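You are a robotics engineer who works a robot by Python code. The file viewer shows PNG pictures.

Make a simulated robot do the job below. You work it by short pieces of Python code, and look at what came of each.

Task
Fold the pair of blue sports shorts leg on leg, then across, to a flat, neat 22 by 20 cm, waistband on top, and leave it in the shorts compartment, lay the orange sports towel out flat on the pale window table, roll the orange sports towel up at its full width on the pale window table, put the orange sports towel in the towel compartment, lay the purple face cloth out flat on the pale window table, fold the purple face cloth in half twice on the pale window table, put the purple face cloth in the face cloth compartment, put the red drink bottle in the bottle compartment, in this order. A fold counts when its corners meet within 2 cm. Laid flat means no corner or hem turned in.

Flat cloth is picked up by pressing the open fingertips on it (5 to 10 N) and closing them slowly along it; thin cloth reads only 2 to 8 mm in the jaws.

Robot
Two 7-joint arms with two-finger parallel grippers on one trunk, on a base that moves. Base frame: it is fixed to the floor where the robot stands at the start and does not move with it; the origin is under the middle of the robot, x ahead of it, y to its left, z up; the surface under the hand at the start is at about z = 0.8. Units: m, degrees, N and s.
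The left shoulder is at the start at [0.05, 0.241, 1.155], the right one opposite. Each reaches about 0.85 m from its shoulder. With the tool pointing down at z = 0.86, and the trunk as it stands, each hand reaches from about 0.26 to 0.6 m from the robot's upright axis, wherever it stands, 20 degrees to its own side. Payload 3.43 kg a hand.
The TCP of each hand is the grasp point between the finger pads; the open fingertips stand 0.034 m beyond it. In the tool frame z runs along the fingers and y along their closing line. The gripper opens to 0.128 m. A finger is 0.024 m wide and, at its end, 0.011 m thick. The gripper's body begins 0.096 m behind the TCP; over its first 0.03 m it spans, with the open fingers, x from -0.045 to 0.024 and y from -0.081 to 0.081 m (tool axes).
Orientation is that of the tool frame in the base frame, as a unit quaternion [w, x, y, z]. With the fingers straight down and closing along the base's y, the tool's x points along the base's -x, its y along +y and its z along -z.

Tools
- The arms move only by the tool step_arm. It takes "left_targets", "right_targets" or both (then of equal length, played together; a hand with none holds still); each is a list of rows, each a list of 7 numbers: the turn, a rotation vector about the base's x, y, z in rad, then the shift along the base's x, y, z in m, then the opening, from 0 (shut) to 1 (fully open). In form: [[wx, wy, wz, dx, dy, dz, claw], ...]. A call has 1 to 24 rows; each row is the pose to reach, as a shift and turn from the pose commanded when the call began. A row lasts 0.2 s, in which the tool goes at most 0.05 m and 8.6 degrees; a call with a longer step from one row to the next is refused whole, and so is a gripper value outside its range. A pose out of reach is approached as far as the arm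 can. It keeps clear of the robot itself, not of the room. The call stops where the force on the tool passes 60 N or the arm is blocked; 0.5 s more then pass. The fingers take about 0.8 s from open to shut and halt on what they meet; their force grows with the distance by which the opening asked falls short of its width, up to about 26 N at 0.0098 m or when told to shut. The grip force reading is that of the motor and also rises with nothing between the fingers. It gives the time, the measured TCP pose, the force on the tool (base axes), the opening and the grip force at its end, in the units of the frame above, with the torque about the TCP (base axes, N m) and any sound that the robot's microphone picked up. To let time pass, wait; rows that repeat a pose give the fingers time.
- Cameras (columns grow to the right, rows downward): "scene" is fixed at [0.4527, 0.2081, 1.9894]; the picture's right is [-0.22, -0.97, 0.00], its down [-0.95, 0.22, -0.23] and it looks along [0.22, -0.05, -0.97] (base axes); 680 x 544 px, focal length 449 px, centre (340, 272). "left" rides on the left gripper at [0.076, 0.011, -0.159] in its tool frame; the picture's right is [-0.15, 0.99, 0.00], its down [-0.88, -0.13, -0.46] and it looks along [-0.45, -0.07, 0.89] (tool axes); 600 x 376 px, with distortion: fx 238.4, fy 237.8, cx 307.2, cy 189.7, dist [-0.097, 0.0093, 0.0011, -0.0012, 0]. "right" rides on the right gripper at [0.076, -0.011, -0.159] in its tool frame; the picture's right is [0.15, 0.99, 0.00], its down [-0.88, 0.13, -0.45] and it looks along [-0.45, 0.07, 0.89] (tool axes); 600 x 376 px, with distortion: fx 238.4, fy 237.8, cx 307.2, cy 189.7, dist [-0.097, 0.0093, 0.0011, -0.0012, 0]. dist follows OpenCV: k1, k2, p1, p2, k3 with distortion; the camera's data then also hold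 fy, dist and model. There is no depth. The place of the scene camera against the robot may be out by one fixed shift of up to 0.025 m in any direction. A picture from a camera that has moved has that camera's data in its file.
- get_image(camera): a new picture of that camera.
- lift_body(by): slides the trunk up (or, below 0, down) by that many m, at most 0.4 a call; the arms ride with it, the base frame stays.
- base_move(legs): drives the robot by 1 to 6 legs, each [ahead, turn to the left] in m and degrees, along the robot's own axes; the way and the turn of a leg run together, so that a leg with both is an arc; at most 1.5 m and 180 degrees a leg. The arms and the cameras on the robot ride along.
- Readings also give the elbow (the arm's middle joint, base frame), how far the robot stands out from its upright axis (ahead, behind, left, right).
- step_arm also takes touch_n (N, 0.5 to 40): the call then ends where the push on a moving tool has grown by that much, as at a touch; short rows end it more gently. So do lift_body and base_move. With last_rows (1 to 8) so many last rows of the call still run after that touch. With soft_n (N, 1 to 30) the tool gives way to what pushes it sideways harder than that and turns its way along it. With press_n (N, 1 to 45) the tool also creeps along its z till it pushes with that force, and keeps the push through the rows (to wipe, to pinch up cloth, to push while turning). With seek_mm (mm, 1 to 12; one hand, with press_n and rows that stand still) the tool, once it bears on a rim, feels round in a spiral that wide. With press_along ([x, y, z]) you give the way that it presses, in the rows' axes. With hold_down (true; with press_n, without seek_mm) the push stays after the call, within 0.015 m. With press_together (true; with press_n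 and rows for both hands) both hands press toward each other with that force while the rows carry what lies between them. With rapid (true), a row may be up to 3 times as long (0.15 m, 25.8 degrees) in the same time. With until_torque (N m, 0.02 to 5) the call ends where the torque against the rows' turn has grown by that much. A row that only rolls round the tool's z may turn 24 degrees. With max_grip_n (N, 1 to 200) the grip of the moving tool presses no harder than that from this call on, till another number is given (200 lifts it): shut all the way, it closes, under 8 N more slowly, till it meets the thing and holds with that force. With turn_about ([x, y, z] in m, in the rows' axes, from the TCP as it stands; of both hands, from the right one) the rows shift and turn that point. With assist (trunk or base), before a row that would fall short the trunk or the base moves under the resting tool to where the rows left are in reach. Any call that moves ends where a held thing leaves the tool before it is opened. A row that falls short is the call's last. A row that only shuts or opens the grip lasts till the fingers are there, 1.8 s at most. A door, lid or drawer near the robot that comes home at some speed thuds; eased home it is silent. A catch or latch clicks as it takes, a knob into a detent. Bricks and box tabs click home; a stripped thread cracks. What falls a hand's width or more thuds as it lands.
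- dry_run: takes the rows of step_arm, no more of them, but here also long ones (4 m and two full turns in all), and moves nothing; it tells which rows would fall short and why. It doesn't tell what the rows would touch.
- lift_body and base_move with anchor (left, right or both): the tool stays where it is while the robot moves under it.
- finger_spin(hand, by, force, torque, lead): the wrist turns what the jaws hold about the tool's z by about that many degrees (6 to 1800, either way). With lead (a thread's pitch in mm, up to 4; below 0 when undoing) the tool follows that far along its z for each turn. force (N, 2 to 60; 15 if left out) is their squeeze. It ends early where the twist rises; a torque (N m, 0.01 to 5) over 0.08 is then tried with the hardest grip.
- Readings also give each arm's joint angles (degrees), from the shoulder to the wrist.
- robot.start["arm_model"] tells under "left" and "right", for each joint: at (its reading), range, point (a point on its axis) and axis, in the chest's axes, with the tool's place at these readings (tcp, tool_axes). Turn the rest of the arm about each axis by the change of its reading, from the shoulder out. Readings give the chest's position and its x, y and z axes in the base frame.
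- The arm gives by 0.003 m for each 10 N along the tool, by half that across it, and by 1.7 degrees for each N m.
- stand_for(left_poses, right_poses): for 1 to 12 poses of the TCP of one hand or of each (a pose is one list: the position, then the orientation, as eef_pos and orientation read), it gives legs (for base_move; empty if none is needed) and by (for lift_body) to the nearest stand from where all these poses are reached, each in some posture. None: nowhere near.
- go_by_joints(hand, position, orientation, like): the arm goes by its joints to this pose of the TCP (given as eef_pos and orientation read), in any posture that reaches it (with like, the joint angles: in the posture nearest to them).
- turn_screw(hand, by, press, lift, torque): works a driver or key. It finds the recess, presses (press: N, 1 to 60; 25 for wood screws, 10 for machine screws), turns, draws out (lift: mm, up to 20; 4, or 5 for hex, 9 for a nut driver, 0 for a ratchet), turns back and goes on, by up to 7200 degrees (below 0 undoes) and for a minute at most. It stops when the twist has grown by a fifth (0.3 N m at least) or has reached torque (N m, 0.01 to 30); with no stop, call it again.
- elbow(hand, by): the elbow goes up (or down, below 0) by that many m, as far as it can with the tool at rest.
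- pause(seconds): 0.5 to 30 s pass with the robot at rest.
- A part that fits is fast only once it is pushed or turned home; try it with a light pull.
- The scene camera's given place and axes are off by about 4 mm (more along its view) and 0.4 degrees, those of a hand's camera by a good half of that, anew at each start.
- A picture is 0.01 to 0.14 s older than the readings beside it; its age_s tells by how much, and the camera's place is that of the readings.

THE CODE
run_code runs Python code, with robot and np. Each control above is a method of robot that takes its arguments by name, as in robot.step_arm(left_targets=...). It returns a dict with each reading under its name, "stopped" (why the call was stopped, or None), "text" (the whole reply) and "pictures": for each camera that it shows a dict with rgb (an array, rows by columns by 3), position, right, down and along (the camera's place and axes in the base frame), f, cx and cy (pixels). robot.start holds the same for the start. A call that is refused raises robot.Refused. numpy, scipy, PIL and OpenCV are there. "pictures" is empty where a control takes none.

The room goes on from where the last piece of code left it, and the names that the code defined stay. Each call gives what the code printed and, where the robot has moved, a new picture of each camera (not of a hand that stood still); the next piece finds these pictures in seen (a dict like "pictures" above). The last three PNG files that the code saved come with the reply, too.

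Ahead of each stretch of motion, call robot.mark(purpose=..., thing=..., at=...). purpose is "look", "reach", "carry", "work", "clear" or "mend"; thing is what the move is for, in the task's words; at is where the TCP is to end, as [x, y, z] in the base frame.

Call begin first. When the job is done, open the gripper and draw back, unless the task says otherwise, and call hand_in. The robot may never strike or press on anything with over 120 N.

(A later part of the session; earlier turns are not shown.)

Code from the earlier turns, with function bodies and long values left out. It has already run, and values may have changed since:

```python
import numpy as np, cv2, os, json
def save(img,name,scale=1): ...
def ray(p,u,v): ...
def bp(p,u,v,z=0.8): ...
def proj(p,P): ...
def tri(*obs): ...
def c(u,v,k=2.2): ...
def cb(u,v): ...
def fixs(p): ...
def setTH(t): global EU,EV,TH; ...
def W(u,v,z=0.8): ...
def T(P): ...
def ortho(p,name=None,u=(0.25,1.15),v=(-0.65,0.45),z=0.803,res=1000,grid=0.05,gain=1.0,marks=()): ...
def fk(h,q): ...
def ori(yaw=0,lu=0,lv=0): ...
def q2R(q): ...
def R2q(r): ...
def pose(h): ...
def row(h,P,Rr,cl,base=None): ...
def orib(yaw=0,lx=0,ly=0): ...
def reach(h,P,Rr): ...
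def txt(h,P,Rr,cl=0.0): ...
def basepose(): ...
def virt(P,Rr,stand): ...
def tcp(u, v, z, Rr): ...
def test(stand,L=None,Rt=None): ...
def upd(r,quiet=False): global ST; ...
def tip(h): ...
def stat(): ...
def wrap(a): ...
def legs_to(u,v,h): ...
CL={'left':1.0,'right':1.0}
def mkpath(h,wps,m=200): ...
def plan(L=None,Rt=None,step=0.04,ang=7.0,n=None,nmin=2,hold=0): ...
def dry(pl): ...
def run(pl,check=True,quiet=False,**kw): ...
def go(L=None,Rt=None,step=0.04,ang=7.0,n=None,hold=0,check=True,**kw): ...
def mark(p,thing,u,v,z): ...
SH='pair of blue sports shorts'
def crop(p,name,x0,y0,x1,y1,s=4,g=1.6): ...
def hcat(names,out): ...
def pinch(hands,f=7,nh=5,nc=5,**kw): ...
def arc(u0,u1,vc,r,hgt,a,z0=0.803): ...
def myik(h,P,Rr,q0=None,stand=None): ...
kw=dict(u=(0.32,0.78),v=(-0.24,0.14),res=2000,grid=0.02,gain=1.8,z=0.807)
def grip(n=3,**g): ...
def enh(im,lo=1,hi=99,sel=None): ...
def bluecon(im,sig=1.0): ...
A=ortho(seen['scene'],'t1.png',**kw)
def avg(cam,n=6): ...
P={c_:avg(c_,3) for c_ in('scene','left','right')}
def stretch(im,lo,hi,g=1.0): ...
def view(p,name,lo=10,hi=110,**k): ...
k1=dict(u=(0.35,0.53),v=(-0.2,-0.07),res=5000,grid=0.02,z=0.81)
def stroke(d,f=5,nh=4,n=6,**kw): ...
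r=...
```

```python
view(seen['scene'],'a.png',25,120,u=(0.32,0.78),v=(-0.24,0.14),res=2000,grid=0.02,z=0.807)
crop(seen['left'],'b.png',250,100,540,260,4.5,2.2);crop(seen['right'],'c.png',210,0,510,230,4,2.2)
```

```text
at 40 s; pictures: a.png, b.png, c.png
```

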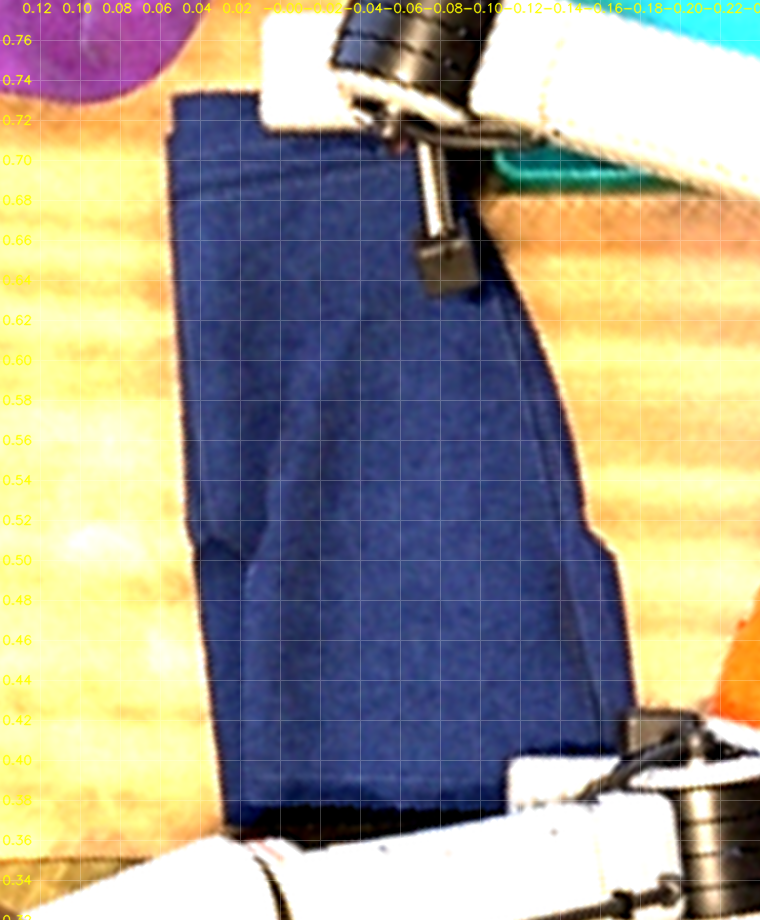

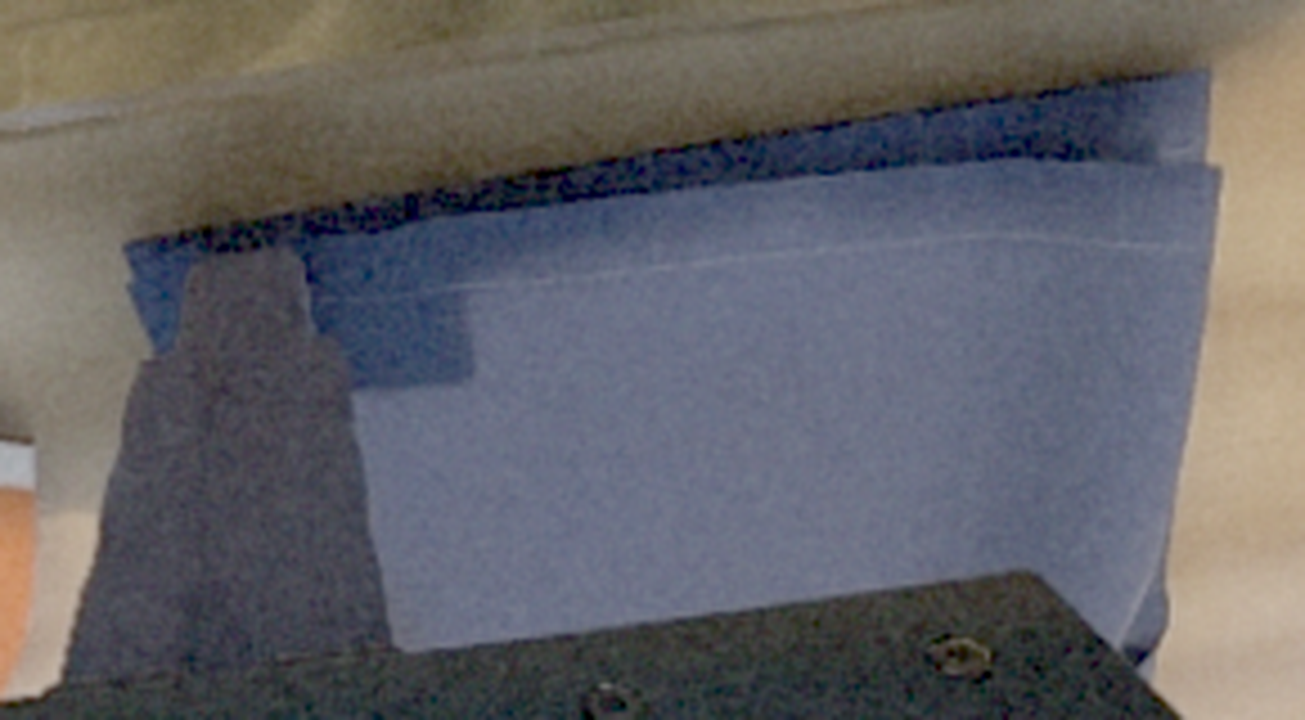

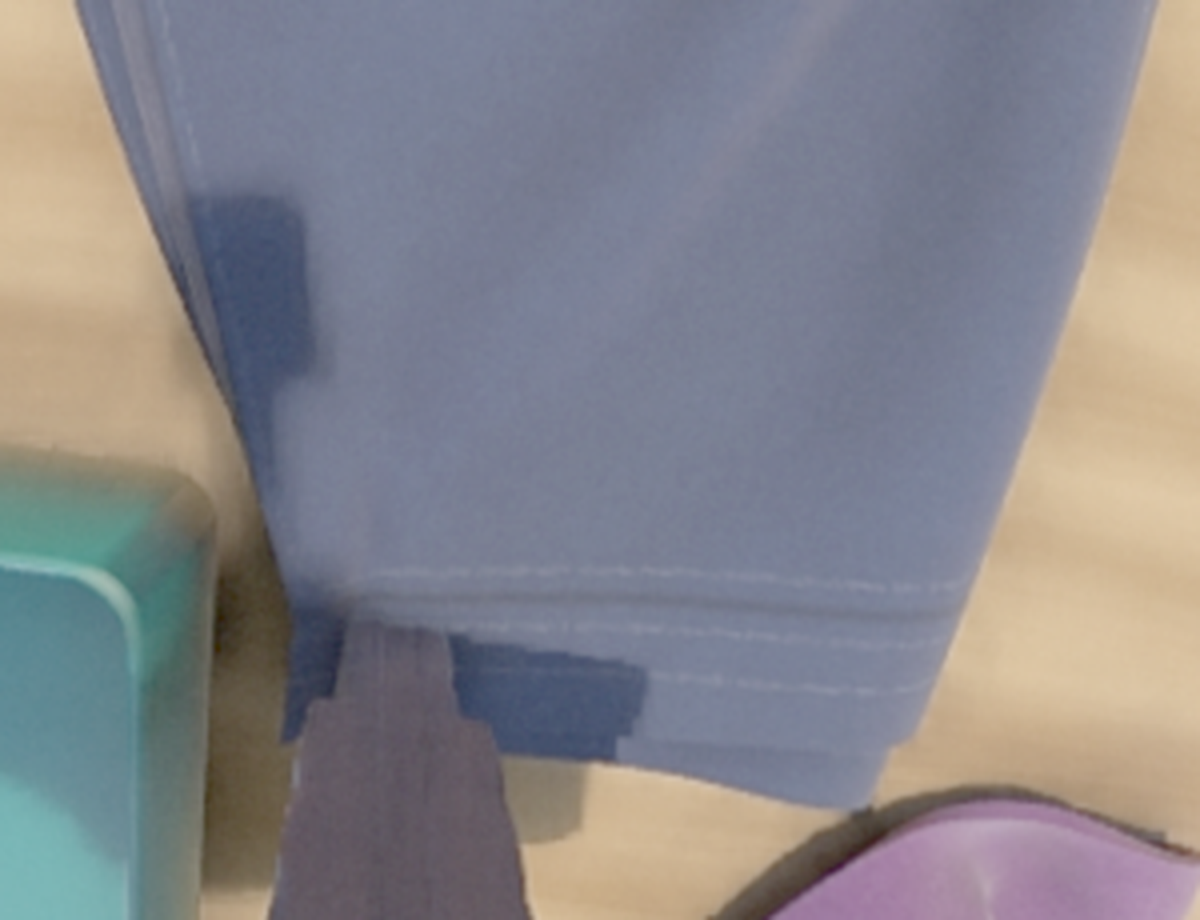

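```python
mark('reach',SH,0.715,-0.04,0.89)
Lp=[(0.39,-0.155,0.87,None,None),(0.44,-0.02,0.95,ori(-25,-5,10),0.06),(0.52,0.11,0.98,ori(-50,-16,22),0.06)]
Rp=[(0.716,-0.062,0.86,None,None),(0.715,-0.05,0.885,ori(-45,0,0),0.05),(0.716,-0.042,0.855,ori(-90,6,0),0.05)]
r=go(Lp,Rp)
P={c_:avg(c_,3) for c_ in('scene','left','right')}
k0=dict(u=(0.32,0.78),v=(-0.24,0.14),res=1800,grid=0.02,z=0.81)
view(P['scene'],'t1.png',25,120,**k0);view(P['left'],'t2.png',5,100,**k0);hcat(['t1.png','t2.png'],'a.png')
crop(P['right'],'b.png',100,0,480,240,3.4,2.2)
```

```text
t=43.5 base [ 0.1095 -0.1756] 29.2 chestz 1.1541
   left tip [0.5198 0.1099 0.9787] gap 0.0603 gf 0.0 F [-0.6  1.   1.6] q [ 97  37 -88  94 108 -71 -23]
   right tip [ 0.7156 -0.0425  0.8545] gap 0.0510 gf 0.0 F [ 0.7 -0.4  0.6] q [  93   18 -105   48  -73   85  -33]
at 43 s; pictures: scene, right, left, a.png, b.png
```

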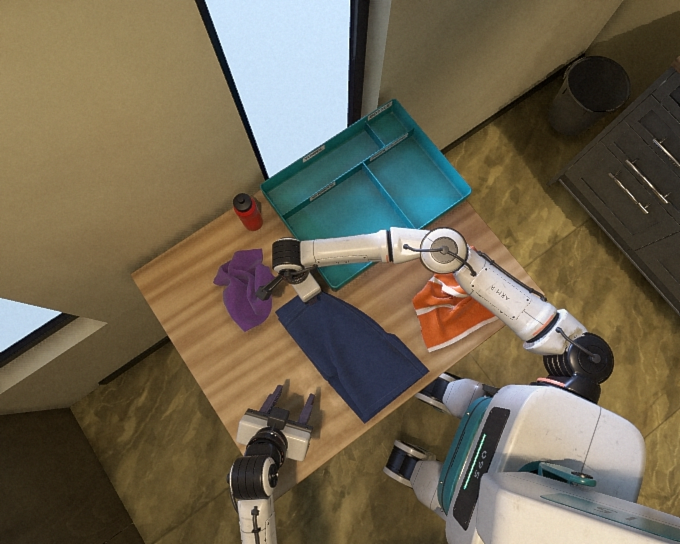

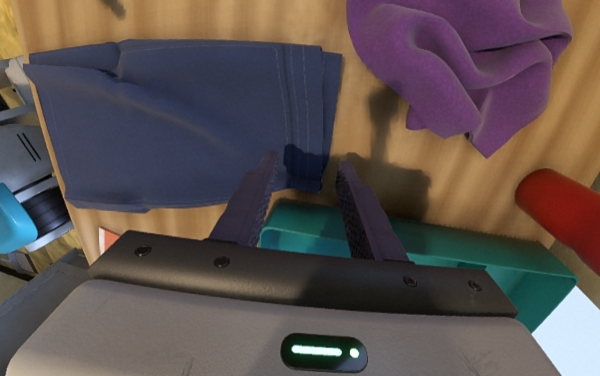

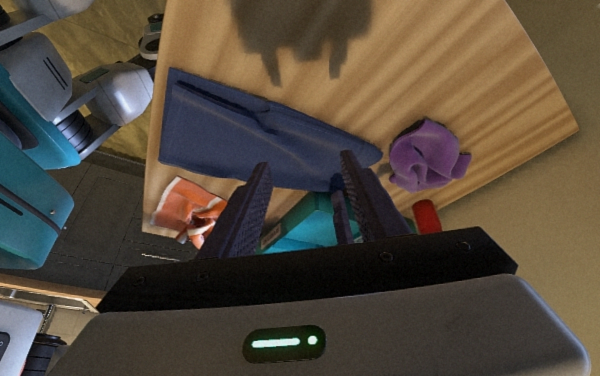

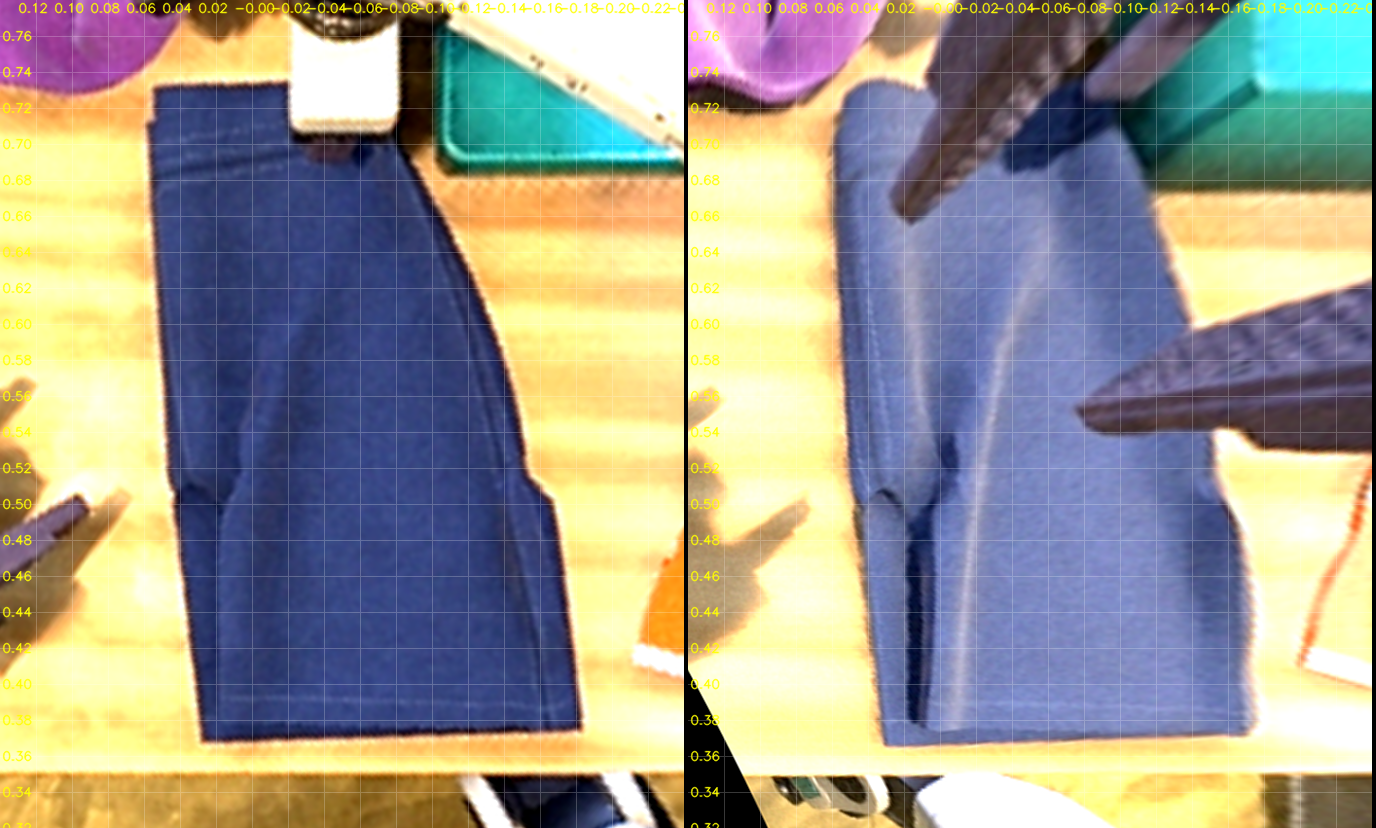

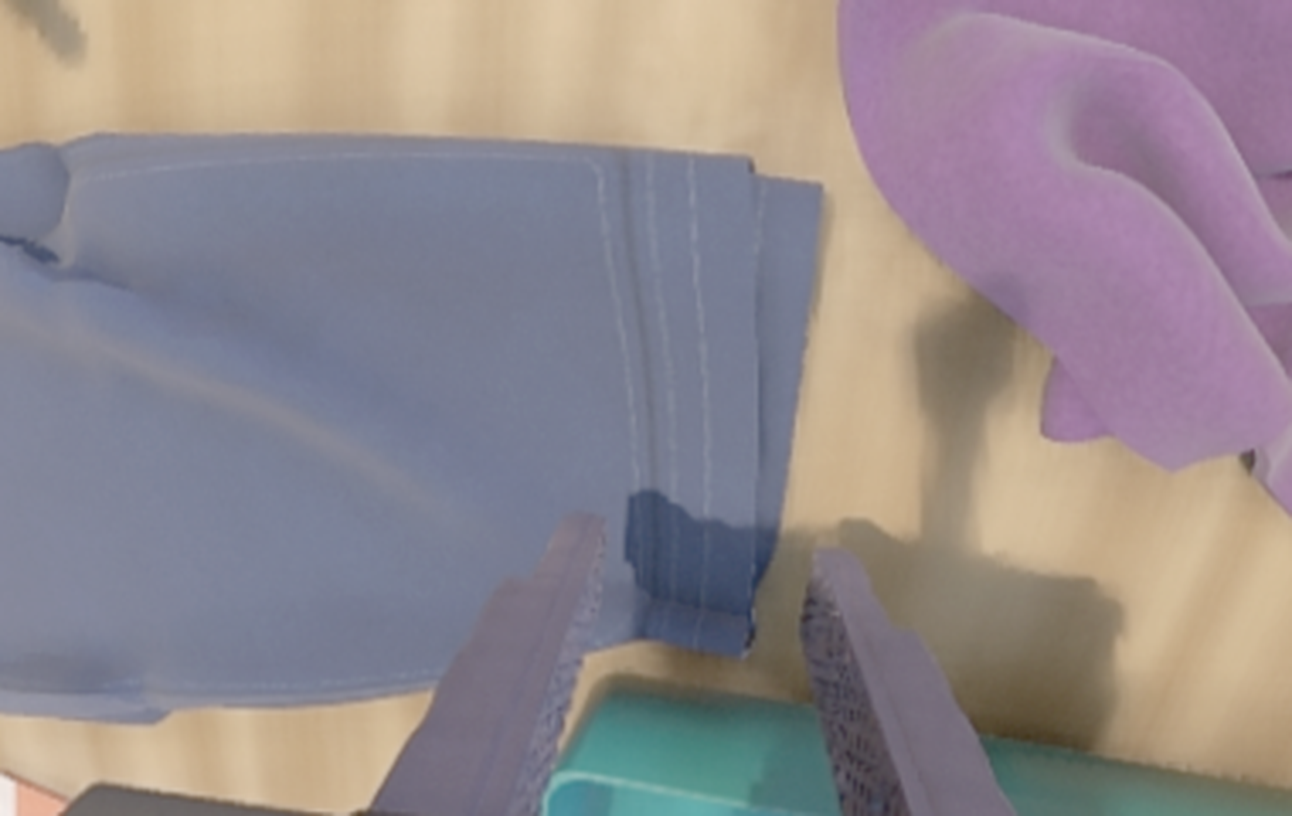

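```python
def edgepinch(d,f=6,nh=5,dg=0.005,sink=0.0015,end=0.013):
    """d: hand -> unit (du,dv) in which the hand shifts (toward the finger that stays), or (0,0)"""
    rows={};n=max(int(np.ceil((CL[h]*0.128-end)/dg)) for h in d)
    for h,(du,dv) in d.items():
        g0=CL[h]*0.128;D=du*EU+dv*EV
        gs=list(np.linspace(g0,end,n+1)[1:])+[0,0]
        sh=[0]+[(g0-g)/2 for g in gs[:-2]]+[(g0-0.008)/2]
        rows[h+'_targets']=[[0,0,0,0,0,0,float(CL[h])]]*nh+[[0,0,0]+[float(x) for x in D*s+np.array([0,0,-sink*s/sh[-1]])]+[float(g/0.128)] for g,s in zip(gs,sh)]
        CL[h]=0.
    return upd(robot.step_arm(**rows,press_n=f))
mark('reach',SH,0.70,-0.042,0.84)
r=go(None,[(0.716,-0.042,0.8065,ori(-90,6,0),0.05)],step=0.018)
r=edgepinch({'right':(-1,0)})
crop(seen['right'],'b.png',100,0,480,240,3.4,2.2) if False else None
```

```text
t=44.6 base [ 0.1095 -0.1756] 29.2 chestz 1.1546
   left tip [0.5199 0.1099 0.9785] gap 0.0603 gf 0.1 F [0.5 0.3 0.4] q [ 97  37 -88  94 108 -71 -23]
   right tip [ 0.7157 -0.0415  0.8072] gap 0.0510 gf 0.0 F [ 0.2 -0.1  0.5] q [  89   17 -108   45  -72   80  -34]
t=48.1 base [ 0.1097 -0.1755] 29.2 chestz 1.1546
   left tip [0.5196 0.1098 0.9788] gap 0.0603 gf 0.1 F [0.8 0.1 0.7] q [ 97  37 -88  94 108 -71 -23]
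   right tip [ 0.6969 -0.0405  0.8083] gap 0.0063 gf 21.2 F [ 2.7 -0.1 10.1] q [  90   20 -108   54  -73   78  -29]
at 48 s; pictures: scene, right
```

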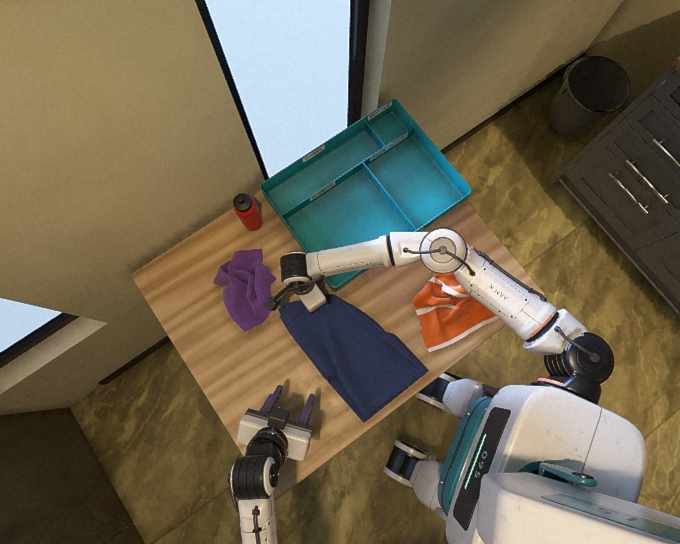

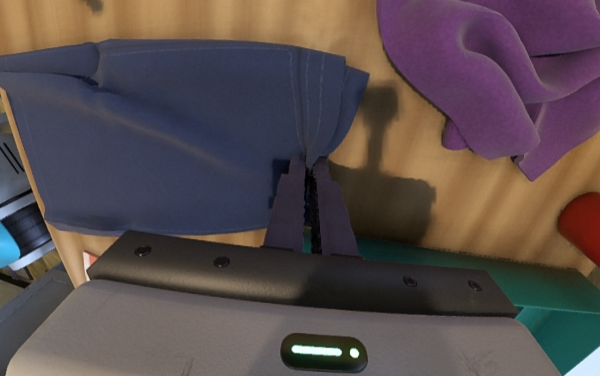

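```python
mark('carry',SH,0.66,-0.045,0.95)
r=go(None,[(0.69,-0.042,0.85,ori(-90,4,0),0),(0.665,-0.046,0.92,ori(-90,0,0),0)],step=0.025)
P={c_:avg(c_,2) for c_ in('left','right')}
crop(P['right'],'a.png',100,0,480,240,3.4,2.2);crop(P['left'],'b.png',140,50,460,270,4,2.2)
```

```text
t=51.0 base [ 0.1095 -0.1756] 29.2 chestz 1.1545
   left tip [0.52   0.1099 0.9786] gap 0.0603 gf 0.0 F [-0.1  0.5  1.1] q [ 97  37 -88  94 108 -71 -23]
   right tip [ 0.6634 -0.048   0.9147] gap 0.0057 gf 20.0 F [ 0.7 -0.6  0.5] q [ 104   27 -107   76  -75   83  -14]
at 51 s; pictures: scene, right, a.png, b.png
```

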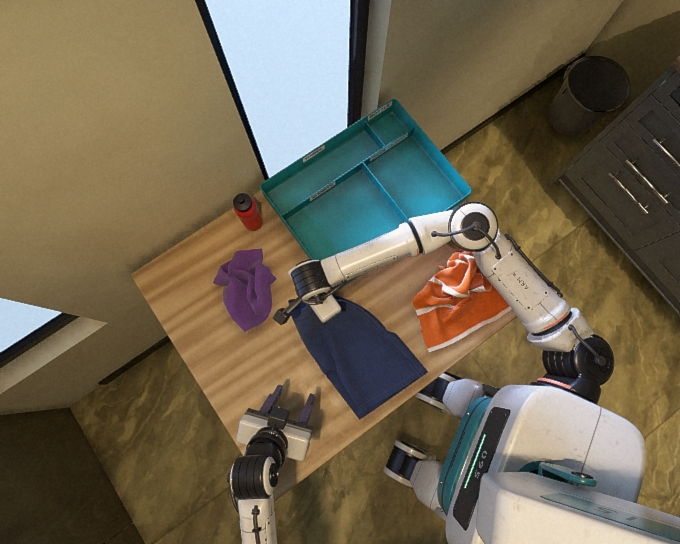

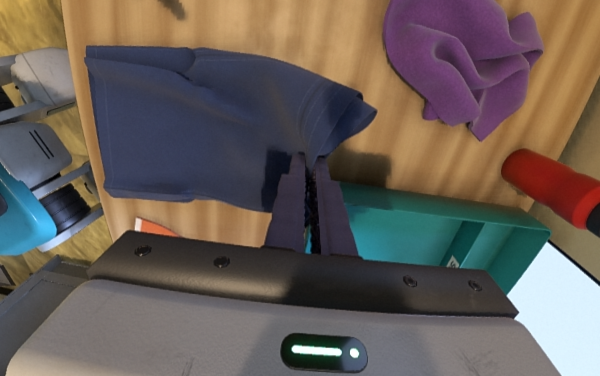

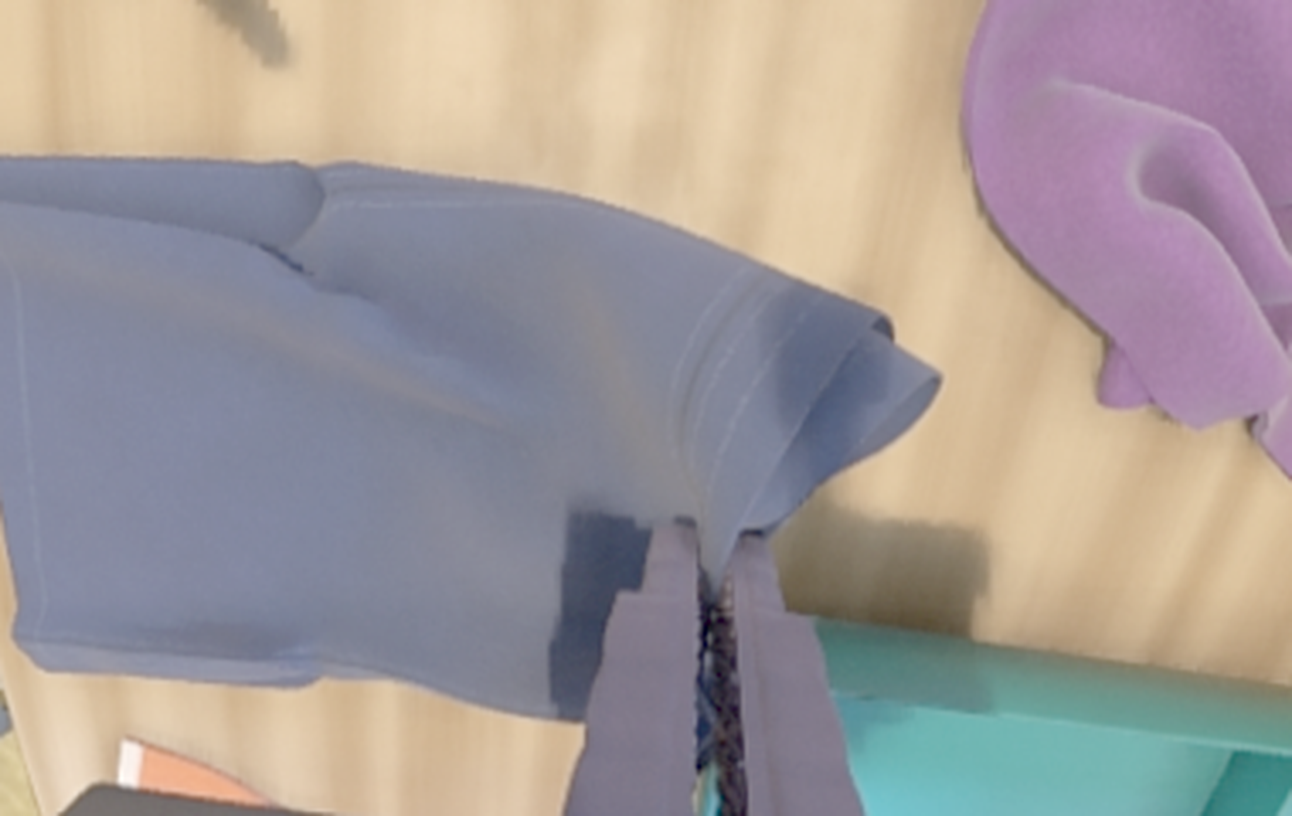

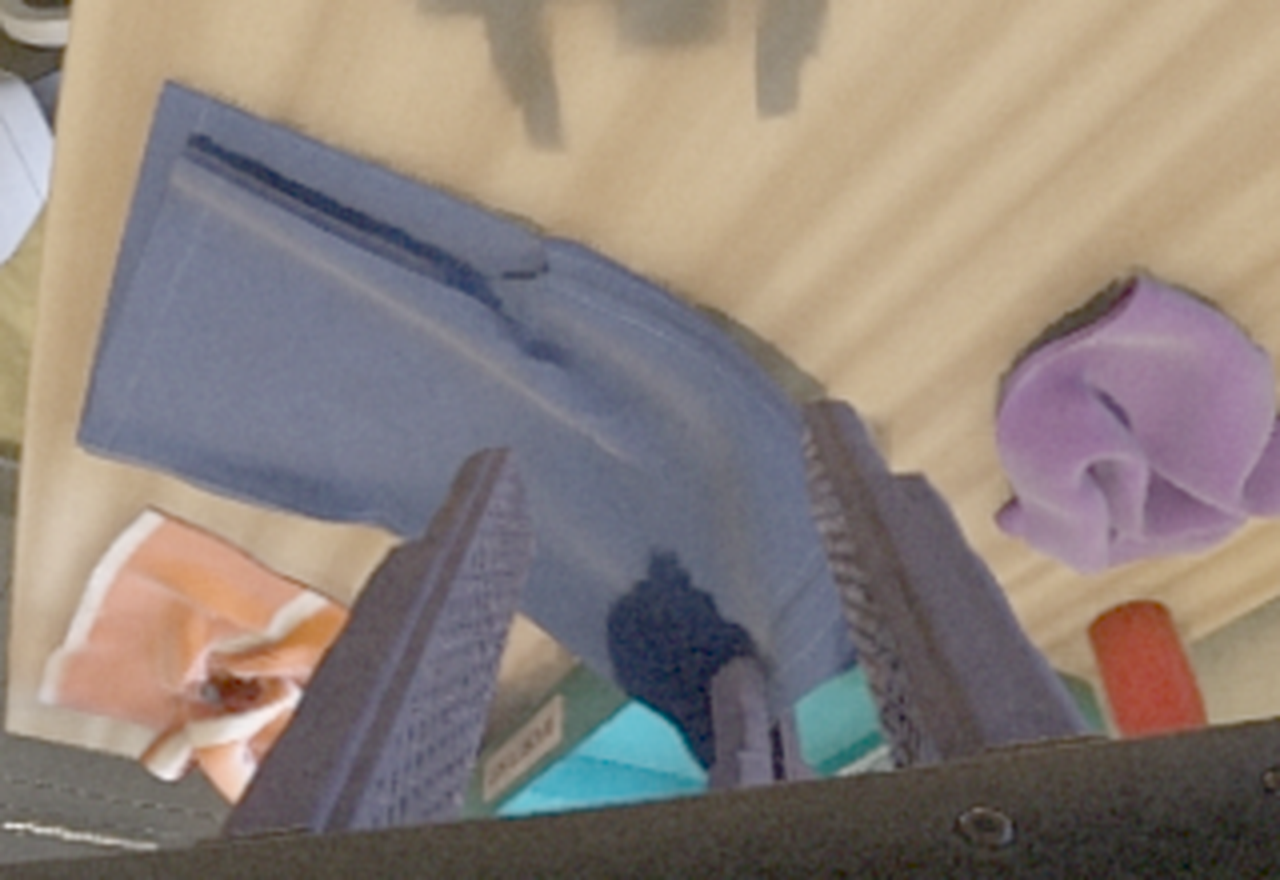

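```python
mark('carry',SH,0.64,-0.215,1.20)
Rp=[(0.60,-0.048,1.02,ori(-90,-3,0),0),(0.55,-0.06,1.13,ori(-90,-8,0),0),(0.56,-0.12,1.175,ori(-90,-10,0),0),(0.62,-0.213,1.175,ori(-90,-12,0),0)]
pl_=plan(None,Rp,step=0.026);print(len(pl_['right']),dry(pl_))
r=run(pl_)
P={c_:avg(c_,2) for c_ in('left','right')}
crop(P['right'],'a.png',100,0,480,240,3.4,2.2);crop(P['left'],'b.png',100,100,460,300,3.4,2.2)
```

```text
17 every row is in reach
t=55.3 base [ 0.1096 -0.1756] 29.2 chestz 1.1536
   left tip [0.52   0.11   0.9787] gap 0.0603 gf 0.0 F [0.4 1.1 1.5] q [ 97  37 -88  94 108 -71 -23]
   right tip [ 0.6201 -0.2128  1.1748] gap 0.0057 gf 19.1 F [-1.9 -0.3 -2.3] q [ 143   48 -106   97  -65  107  -15]
at 58 s; pictures: scene, right, a.png, b.png
```

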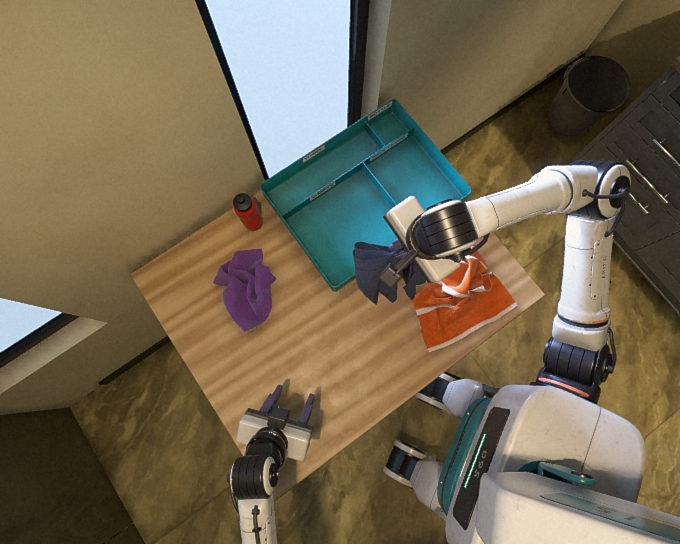

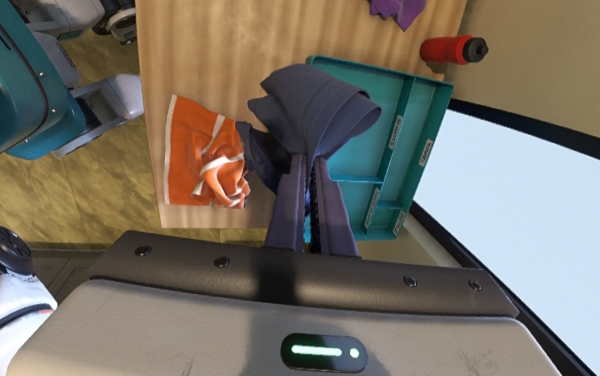

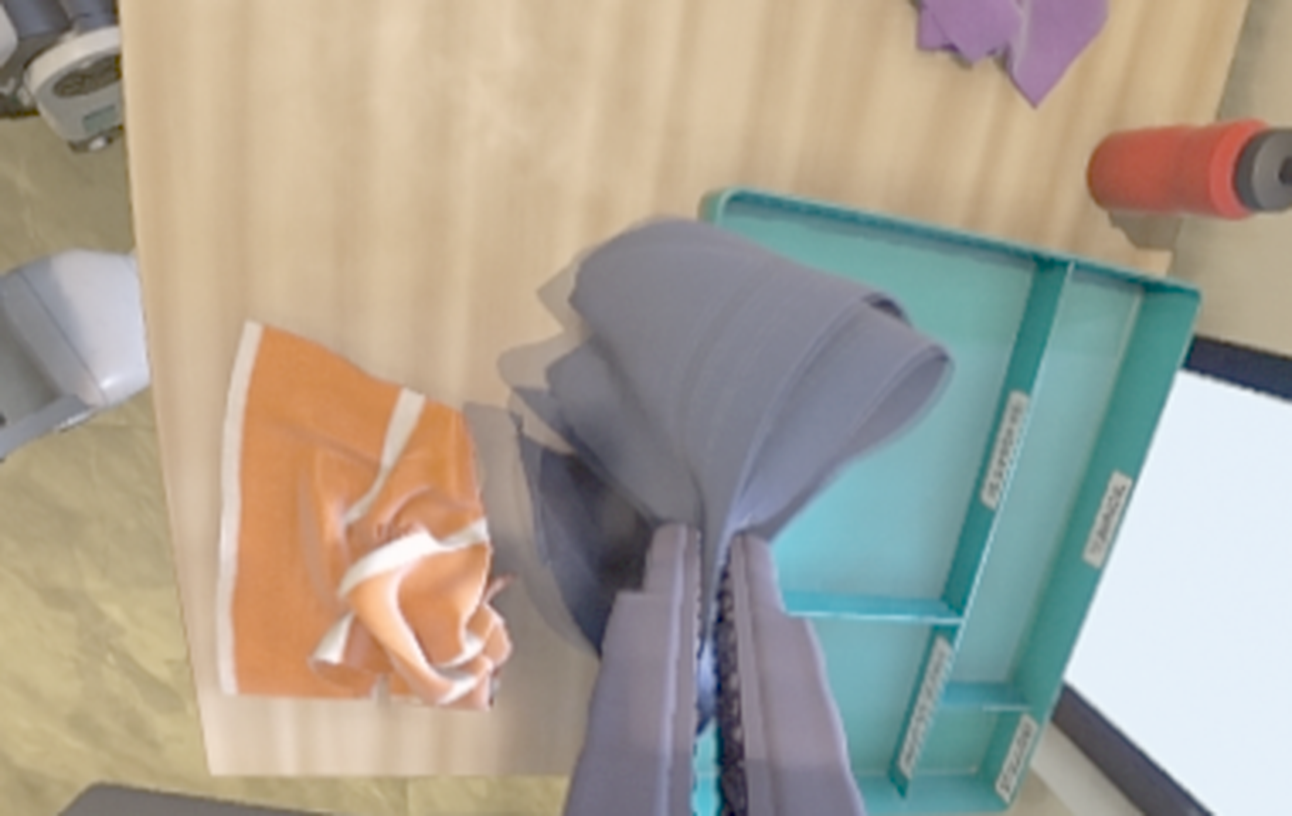

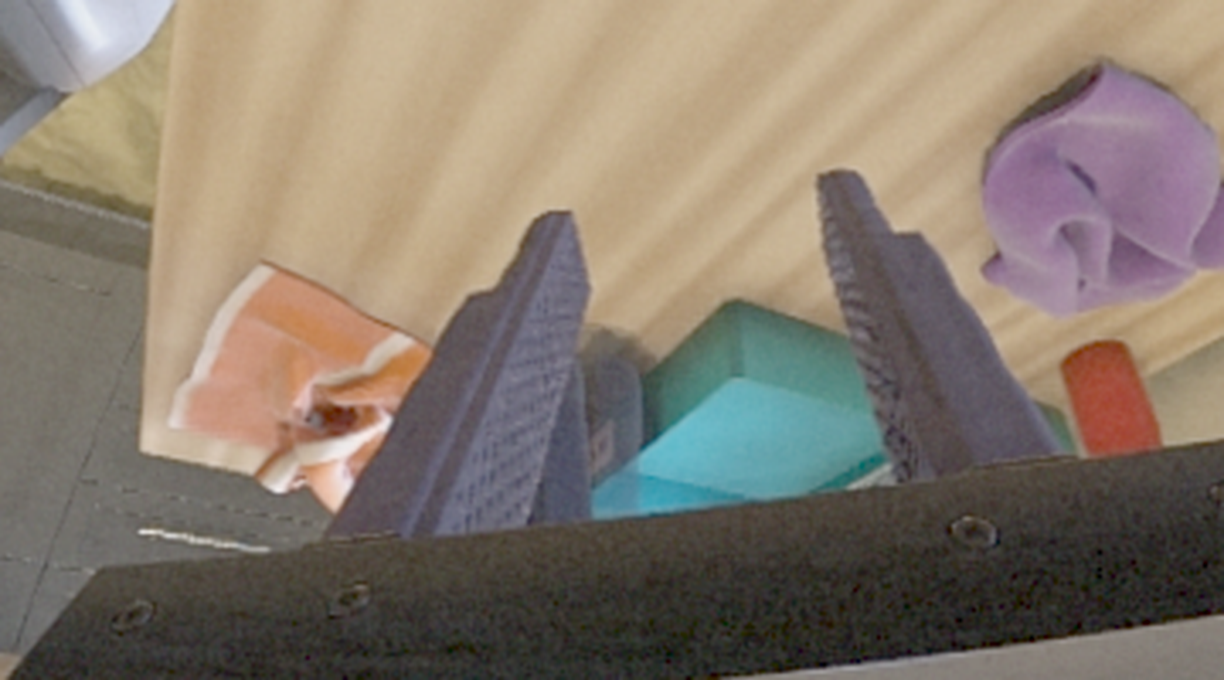

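```python
P={c_:avg(c_,1) for c_ in('scene','left','right')}
crop(P['scene'],'a.png',330,200,470,330,8,1.8);crop(P['right'],'b.png',210,40,410,240,5,2.2);crop(P['left'],'c.png',200,150,370,270,6,2.2)
```

```text
at 62 s; pictures: a.png, b.png, c.png
```

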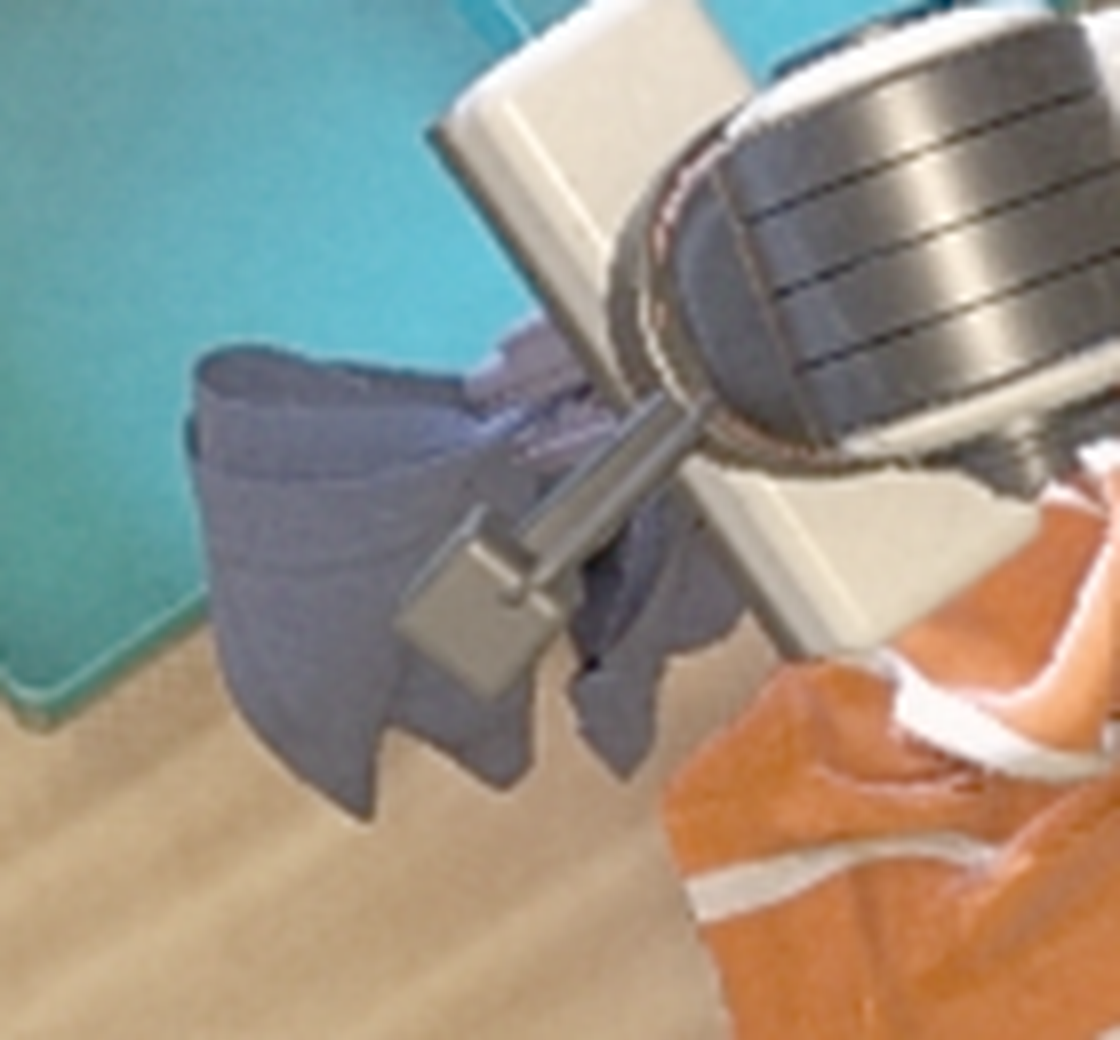

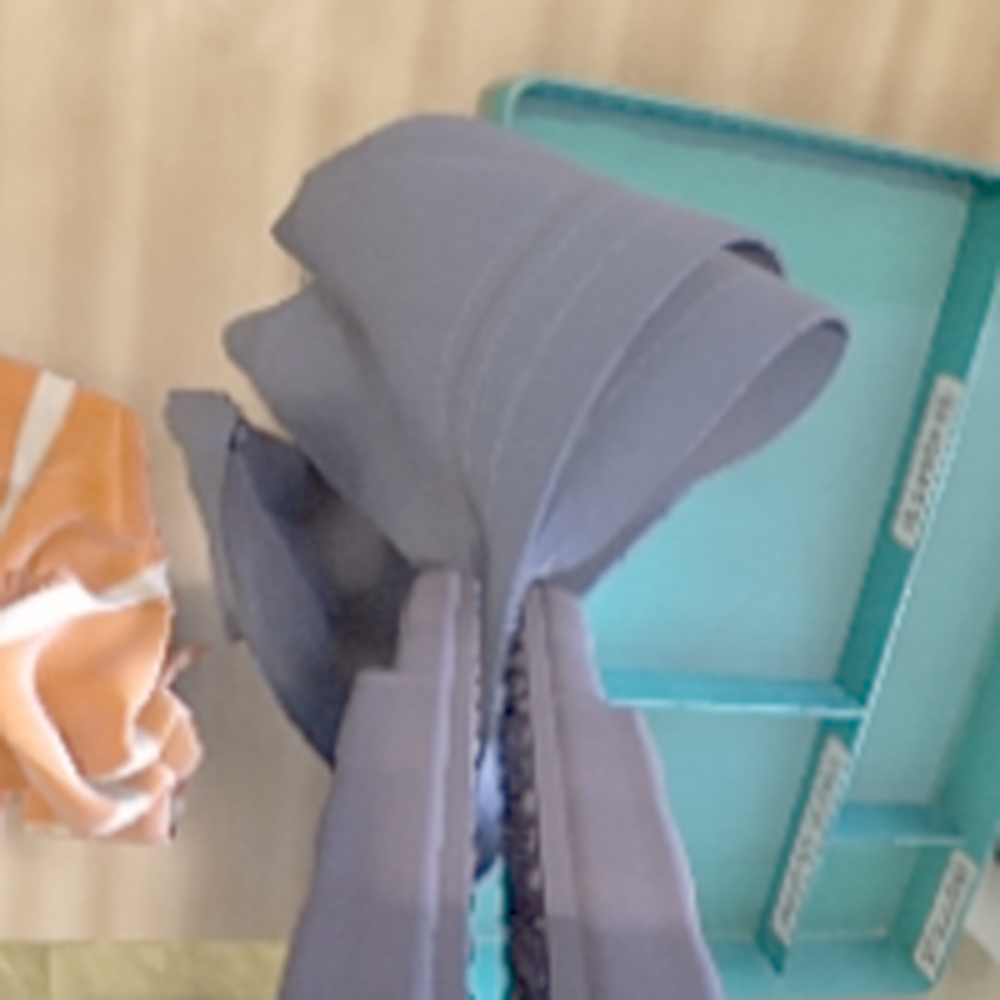

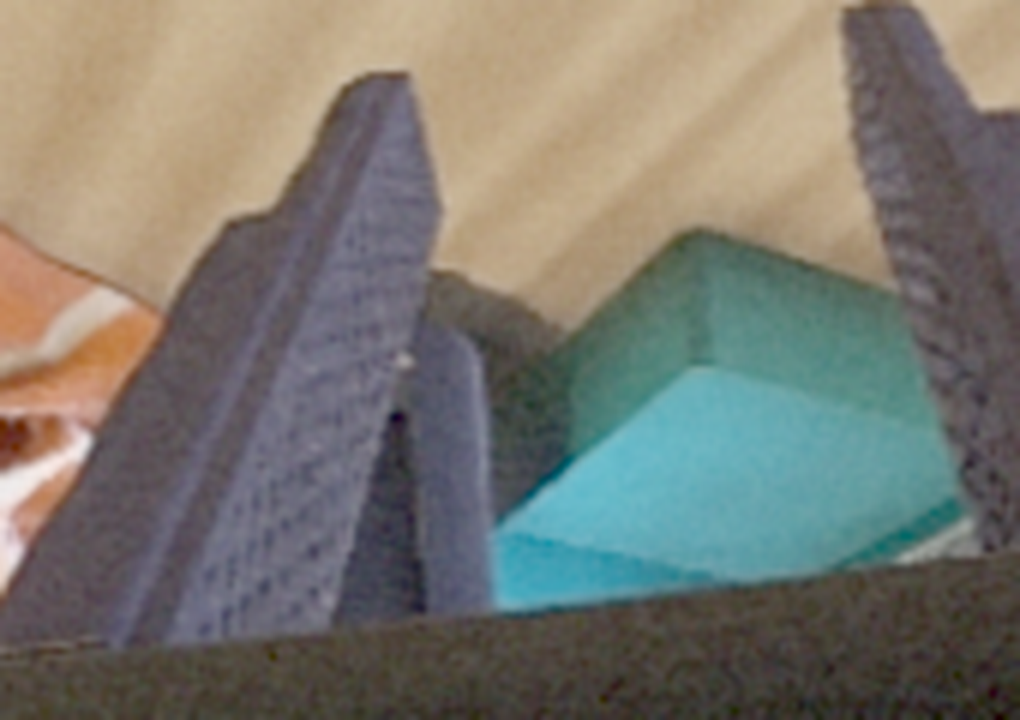

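```python
def cc(u,v,x0,y0,s): return ((u+.5)/s-.5+x0,(v+.5)/s-.5+y0)
s_=fixs(P['scene'])
for n,a,b in(('lobe1',(368,822),(273,232)),('lobe2',(500,790),(224,335)),('outer',(627,778),(166,398)),('waistfold',(200,365),(848,330))):
    X,e=tri((s_,*cc(*a,330,200,8)),(P['right'],*cc(*b,210,40,5)));print(n,T(X),np.round(e,3))
for z in(0.86,0.95): print([T(bp(P['right'],*cc(*b,210,40,5),z))[:2] for b in((232,640),(330,765))],T(bp(s_,*cc(740,620,330,200,8),z)))
print(T(bp(P['left'],*cc(440,325,200,150,6),0.85)),T(bp(P['left'],*cc(440,325,200,150,6),0.82)))
```

```text
lobe1 [ 0.5991 -0.1808  0.788 ] [0. 0.]
lobe2 [ 0.5825 -0.2307  0.7619] [0.002 0.002]
outer [ 0.5571 -0.2487  0.8402] [0.001 0.001]
waistfold [ 0.6776 -0.153   1.1652] [0. 0.]
[array([ 0.5901, -0.3488]), array([ 0.6397, -0.4113])] [ 0.5758 -0.306   0.86  ]
[array([ 0.586 , -0.3103]), array([ 0.6267, -0.3616])] [ 0.5692 -0.2806  0.95  ]
[ 0.6012 -0.1447  0.85  ] [ 0.6203 -0.1883  0.82  ]
at 62 s; pictures: none, as the robot has not moved
```

```python
for st in((-0.083,-0.283,29),(-0.085,-0.24,25),(-0.06,-0.27,29)):
    print(st)
    seq=[(0.30,-0.03,1.17,ori(-90,-10)),(0.30,-0.03,0.86,ori(-90,0)),(0.45,-0.03,0.84,ori(-90,-5)),(0.62,-0.03,0.85,ori(-90,-40)),(0.52,-0.03,0.95,ori(-90,-25)),(0.42,-0.03,0.93,ori(-90,-30)),(0.35,-0.03,0.83,ori(-90,-40))]
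    for u,v,z,o in seq:
        q,e,pts,d=myik('right',tcp(u,v,z,o),o,stand=st);print('  ',np.round(q),'%.3f %.3f'%(e,d))
    print(test(st,None,seq))
    print(test(st,[(0.33,0.01,0.9,ori(-90,-50)),(0.343,0.01,0.805,ori(-90,-50))],[(0.30,-0.14,0.9,ori(-90,-50)),(0.343,-0.14,0.805,ori(-90,-50))]))
```

```text
(-0.083, -0.283, 29)
   [ 133.   -5. -100.   59.  -56.  102.    1.] 0.000 0.551
   [ 102.    2. -111.   80.  -73.   73.   12.] 0.000 0.493
   [  96.    1. -113.   53.  -76.   74.  -12.] 0.000 0.563
   [  93.   -4. -126.   43. -103.   60.   -1.] 0.000 0.582
   [ 108.    2. -116.   59.  -87.   76.   -5.] 0.000 0.550
   [ 111.    0. -115.   82.  -94.   79.   20.] 0.000 0.486
   [  98.  -11. -120.   88. -112.   85.   44.] 0.000 0.466
right hand would fall short: row 2, 3, 4, 5, 6, 7 (row 2: the arm would meet the other arm; short by 0.169 m and 5.0 degrees; another posture of the arm reaches the last pose; with assist the robot looks for a place from which the rows are in reach)
every row is in reach
(-0.085, -0.24, 25)
   [135.  -1. -99.  67. -55. 100.   1.] 0.000 0.531
   [ 103.    5. -111.   86.  -75.   72.   12.] 0.000 0.472
   [  97.    4. -113.   60.  -77.   73.  -11.] 0.000 0.548
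   [  95.   -1. -125.   51. -107.   60.    1.] 0.000 0.568
   [ 109.    4. -115.   66.  -88.   75.   -5.] 0.000 0.535
   [ 111.    3. -113.   89.  -96.   78.   20.] 0.000 0.465
   [  98.   -8. -119.   96. -116.   86.   45.] 0.000 0.439
right hand would fall short: row 2, 3, 4, 5, 6, 7 (row 2: the arm would meet the other arm; short by 0.131 m and 4.0 degrees; another posture of the arm reaches the last pose; with assist the robot looks for a place from which the rows are in reach)
every row is in reach
(-0.06, -0.27, 29)
   [136.  -2. -99.  66. -54. 101.   5.] 0.000 0.534
   [ 104.    3. -111.   87.  -74.   72.   17.] 0.000 0.472
   [  98.    5. -113.   64.  -78.   73.   -5.] 0.000 0.539
   [  96.    1. -125.   56. -108.   63.    7.] 0.000 0.558
   [ 110.    5. -115.   69.  -88.   76.    1.] 0.000 0.526
   [ 112.    1. -114.   88.  -95.   80.   25.] 0.000 0.465
   [  99.  -11. -119.   93. -112.   87.   48.] 0.000 0.449
right hand would fall short: row 2, 3, 4, 5, 6, 7 (row 2: the arm would meet the other arm; short by 0.145 m and 4.0 degrees; the last pose is in reach with the trunk moved by -0.05 m; with assist the robot looks for a place from which the rows are in reach)
every row is in reach
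at 63 s; pictures: scene
```

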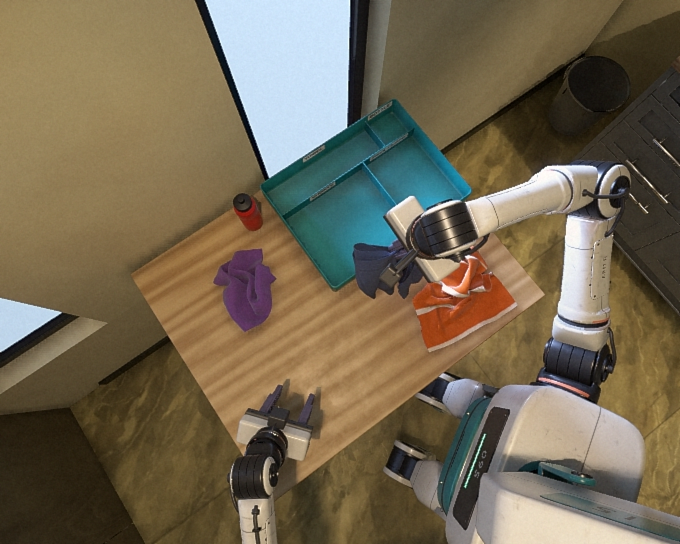

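```python
d=np.array([0.17,0.0945])
mark('mend',SH,0.285,-0.03,0.90)
r=go([(0.46,0.22,0.97,ori(-70,-8,28),0.1),(0.24+d[0],0.18+d[1],0.93,ori(-80,-5,32),0.128)],[(0.57,-0.08,1.18,ori(-90,-10),0),(0.285+d[0],-0.03+d[1],1.18,ori(-90,-10),0)],step=0.028)
if r:
    r=upd(robot.base_move(legs=[[-0.195,0]]))
    r=go(None,[(0.275,-0.03,1.05,ori(-90,-5),0),(0.29,-0.03,0.87,ori(-90,0),0)],step=0.03)
```

```text
t=66.3 base [ 0.1095 -0.1756] 29.2 chestz 1.1545
   left tip [0.41   0.2742 0.9299] gap 0.1281 gf 0.0 F [0.  1.6 2.4] q [ 87  53 -84  76 120 -91 -85]
   right tip [0.4545 0.0654 1.1802] gap 0.0057 gf 20.0 F [-1.1  0.7 -0.6] q [137  -3 -99  66 -53 102   6]
t=68.5 base [-0.0597 -0.2689] 29.0 chestz 1.1545
   left tip [0.2428 0.1773 0.9305] gap 0.1281 gf 0.0 F [0.6 1.7 1.9] q [ 87  53 -84  77 120 -91 -85]
   right tip [ 0.2862 -0.0316  1.1804] gap 0.0057 gf 19.3 F [-0.2  1.2 -1.4] q [137  -3 -99  66 -53 101   6]
t=72.1 base [-0.0602 -0.2692] 29.0 chestz 1.1554
   left tip [0.2424 0.1772 0.9304] gap 0.1281 gf 0.1 F [0.5 1.2 1.3] q [ 87  53 -84  77 120 -91 -85]
   right tip [ 0.2893 -0.0301  0.8696] gap 0.0057 gf 19.8 F [-1.1  0.5  0.1] q [ 109    1 -116   88  -68   67   17]
at 73 s; pictures: scene, right, left
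```

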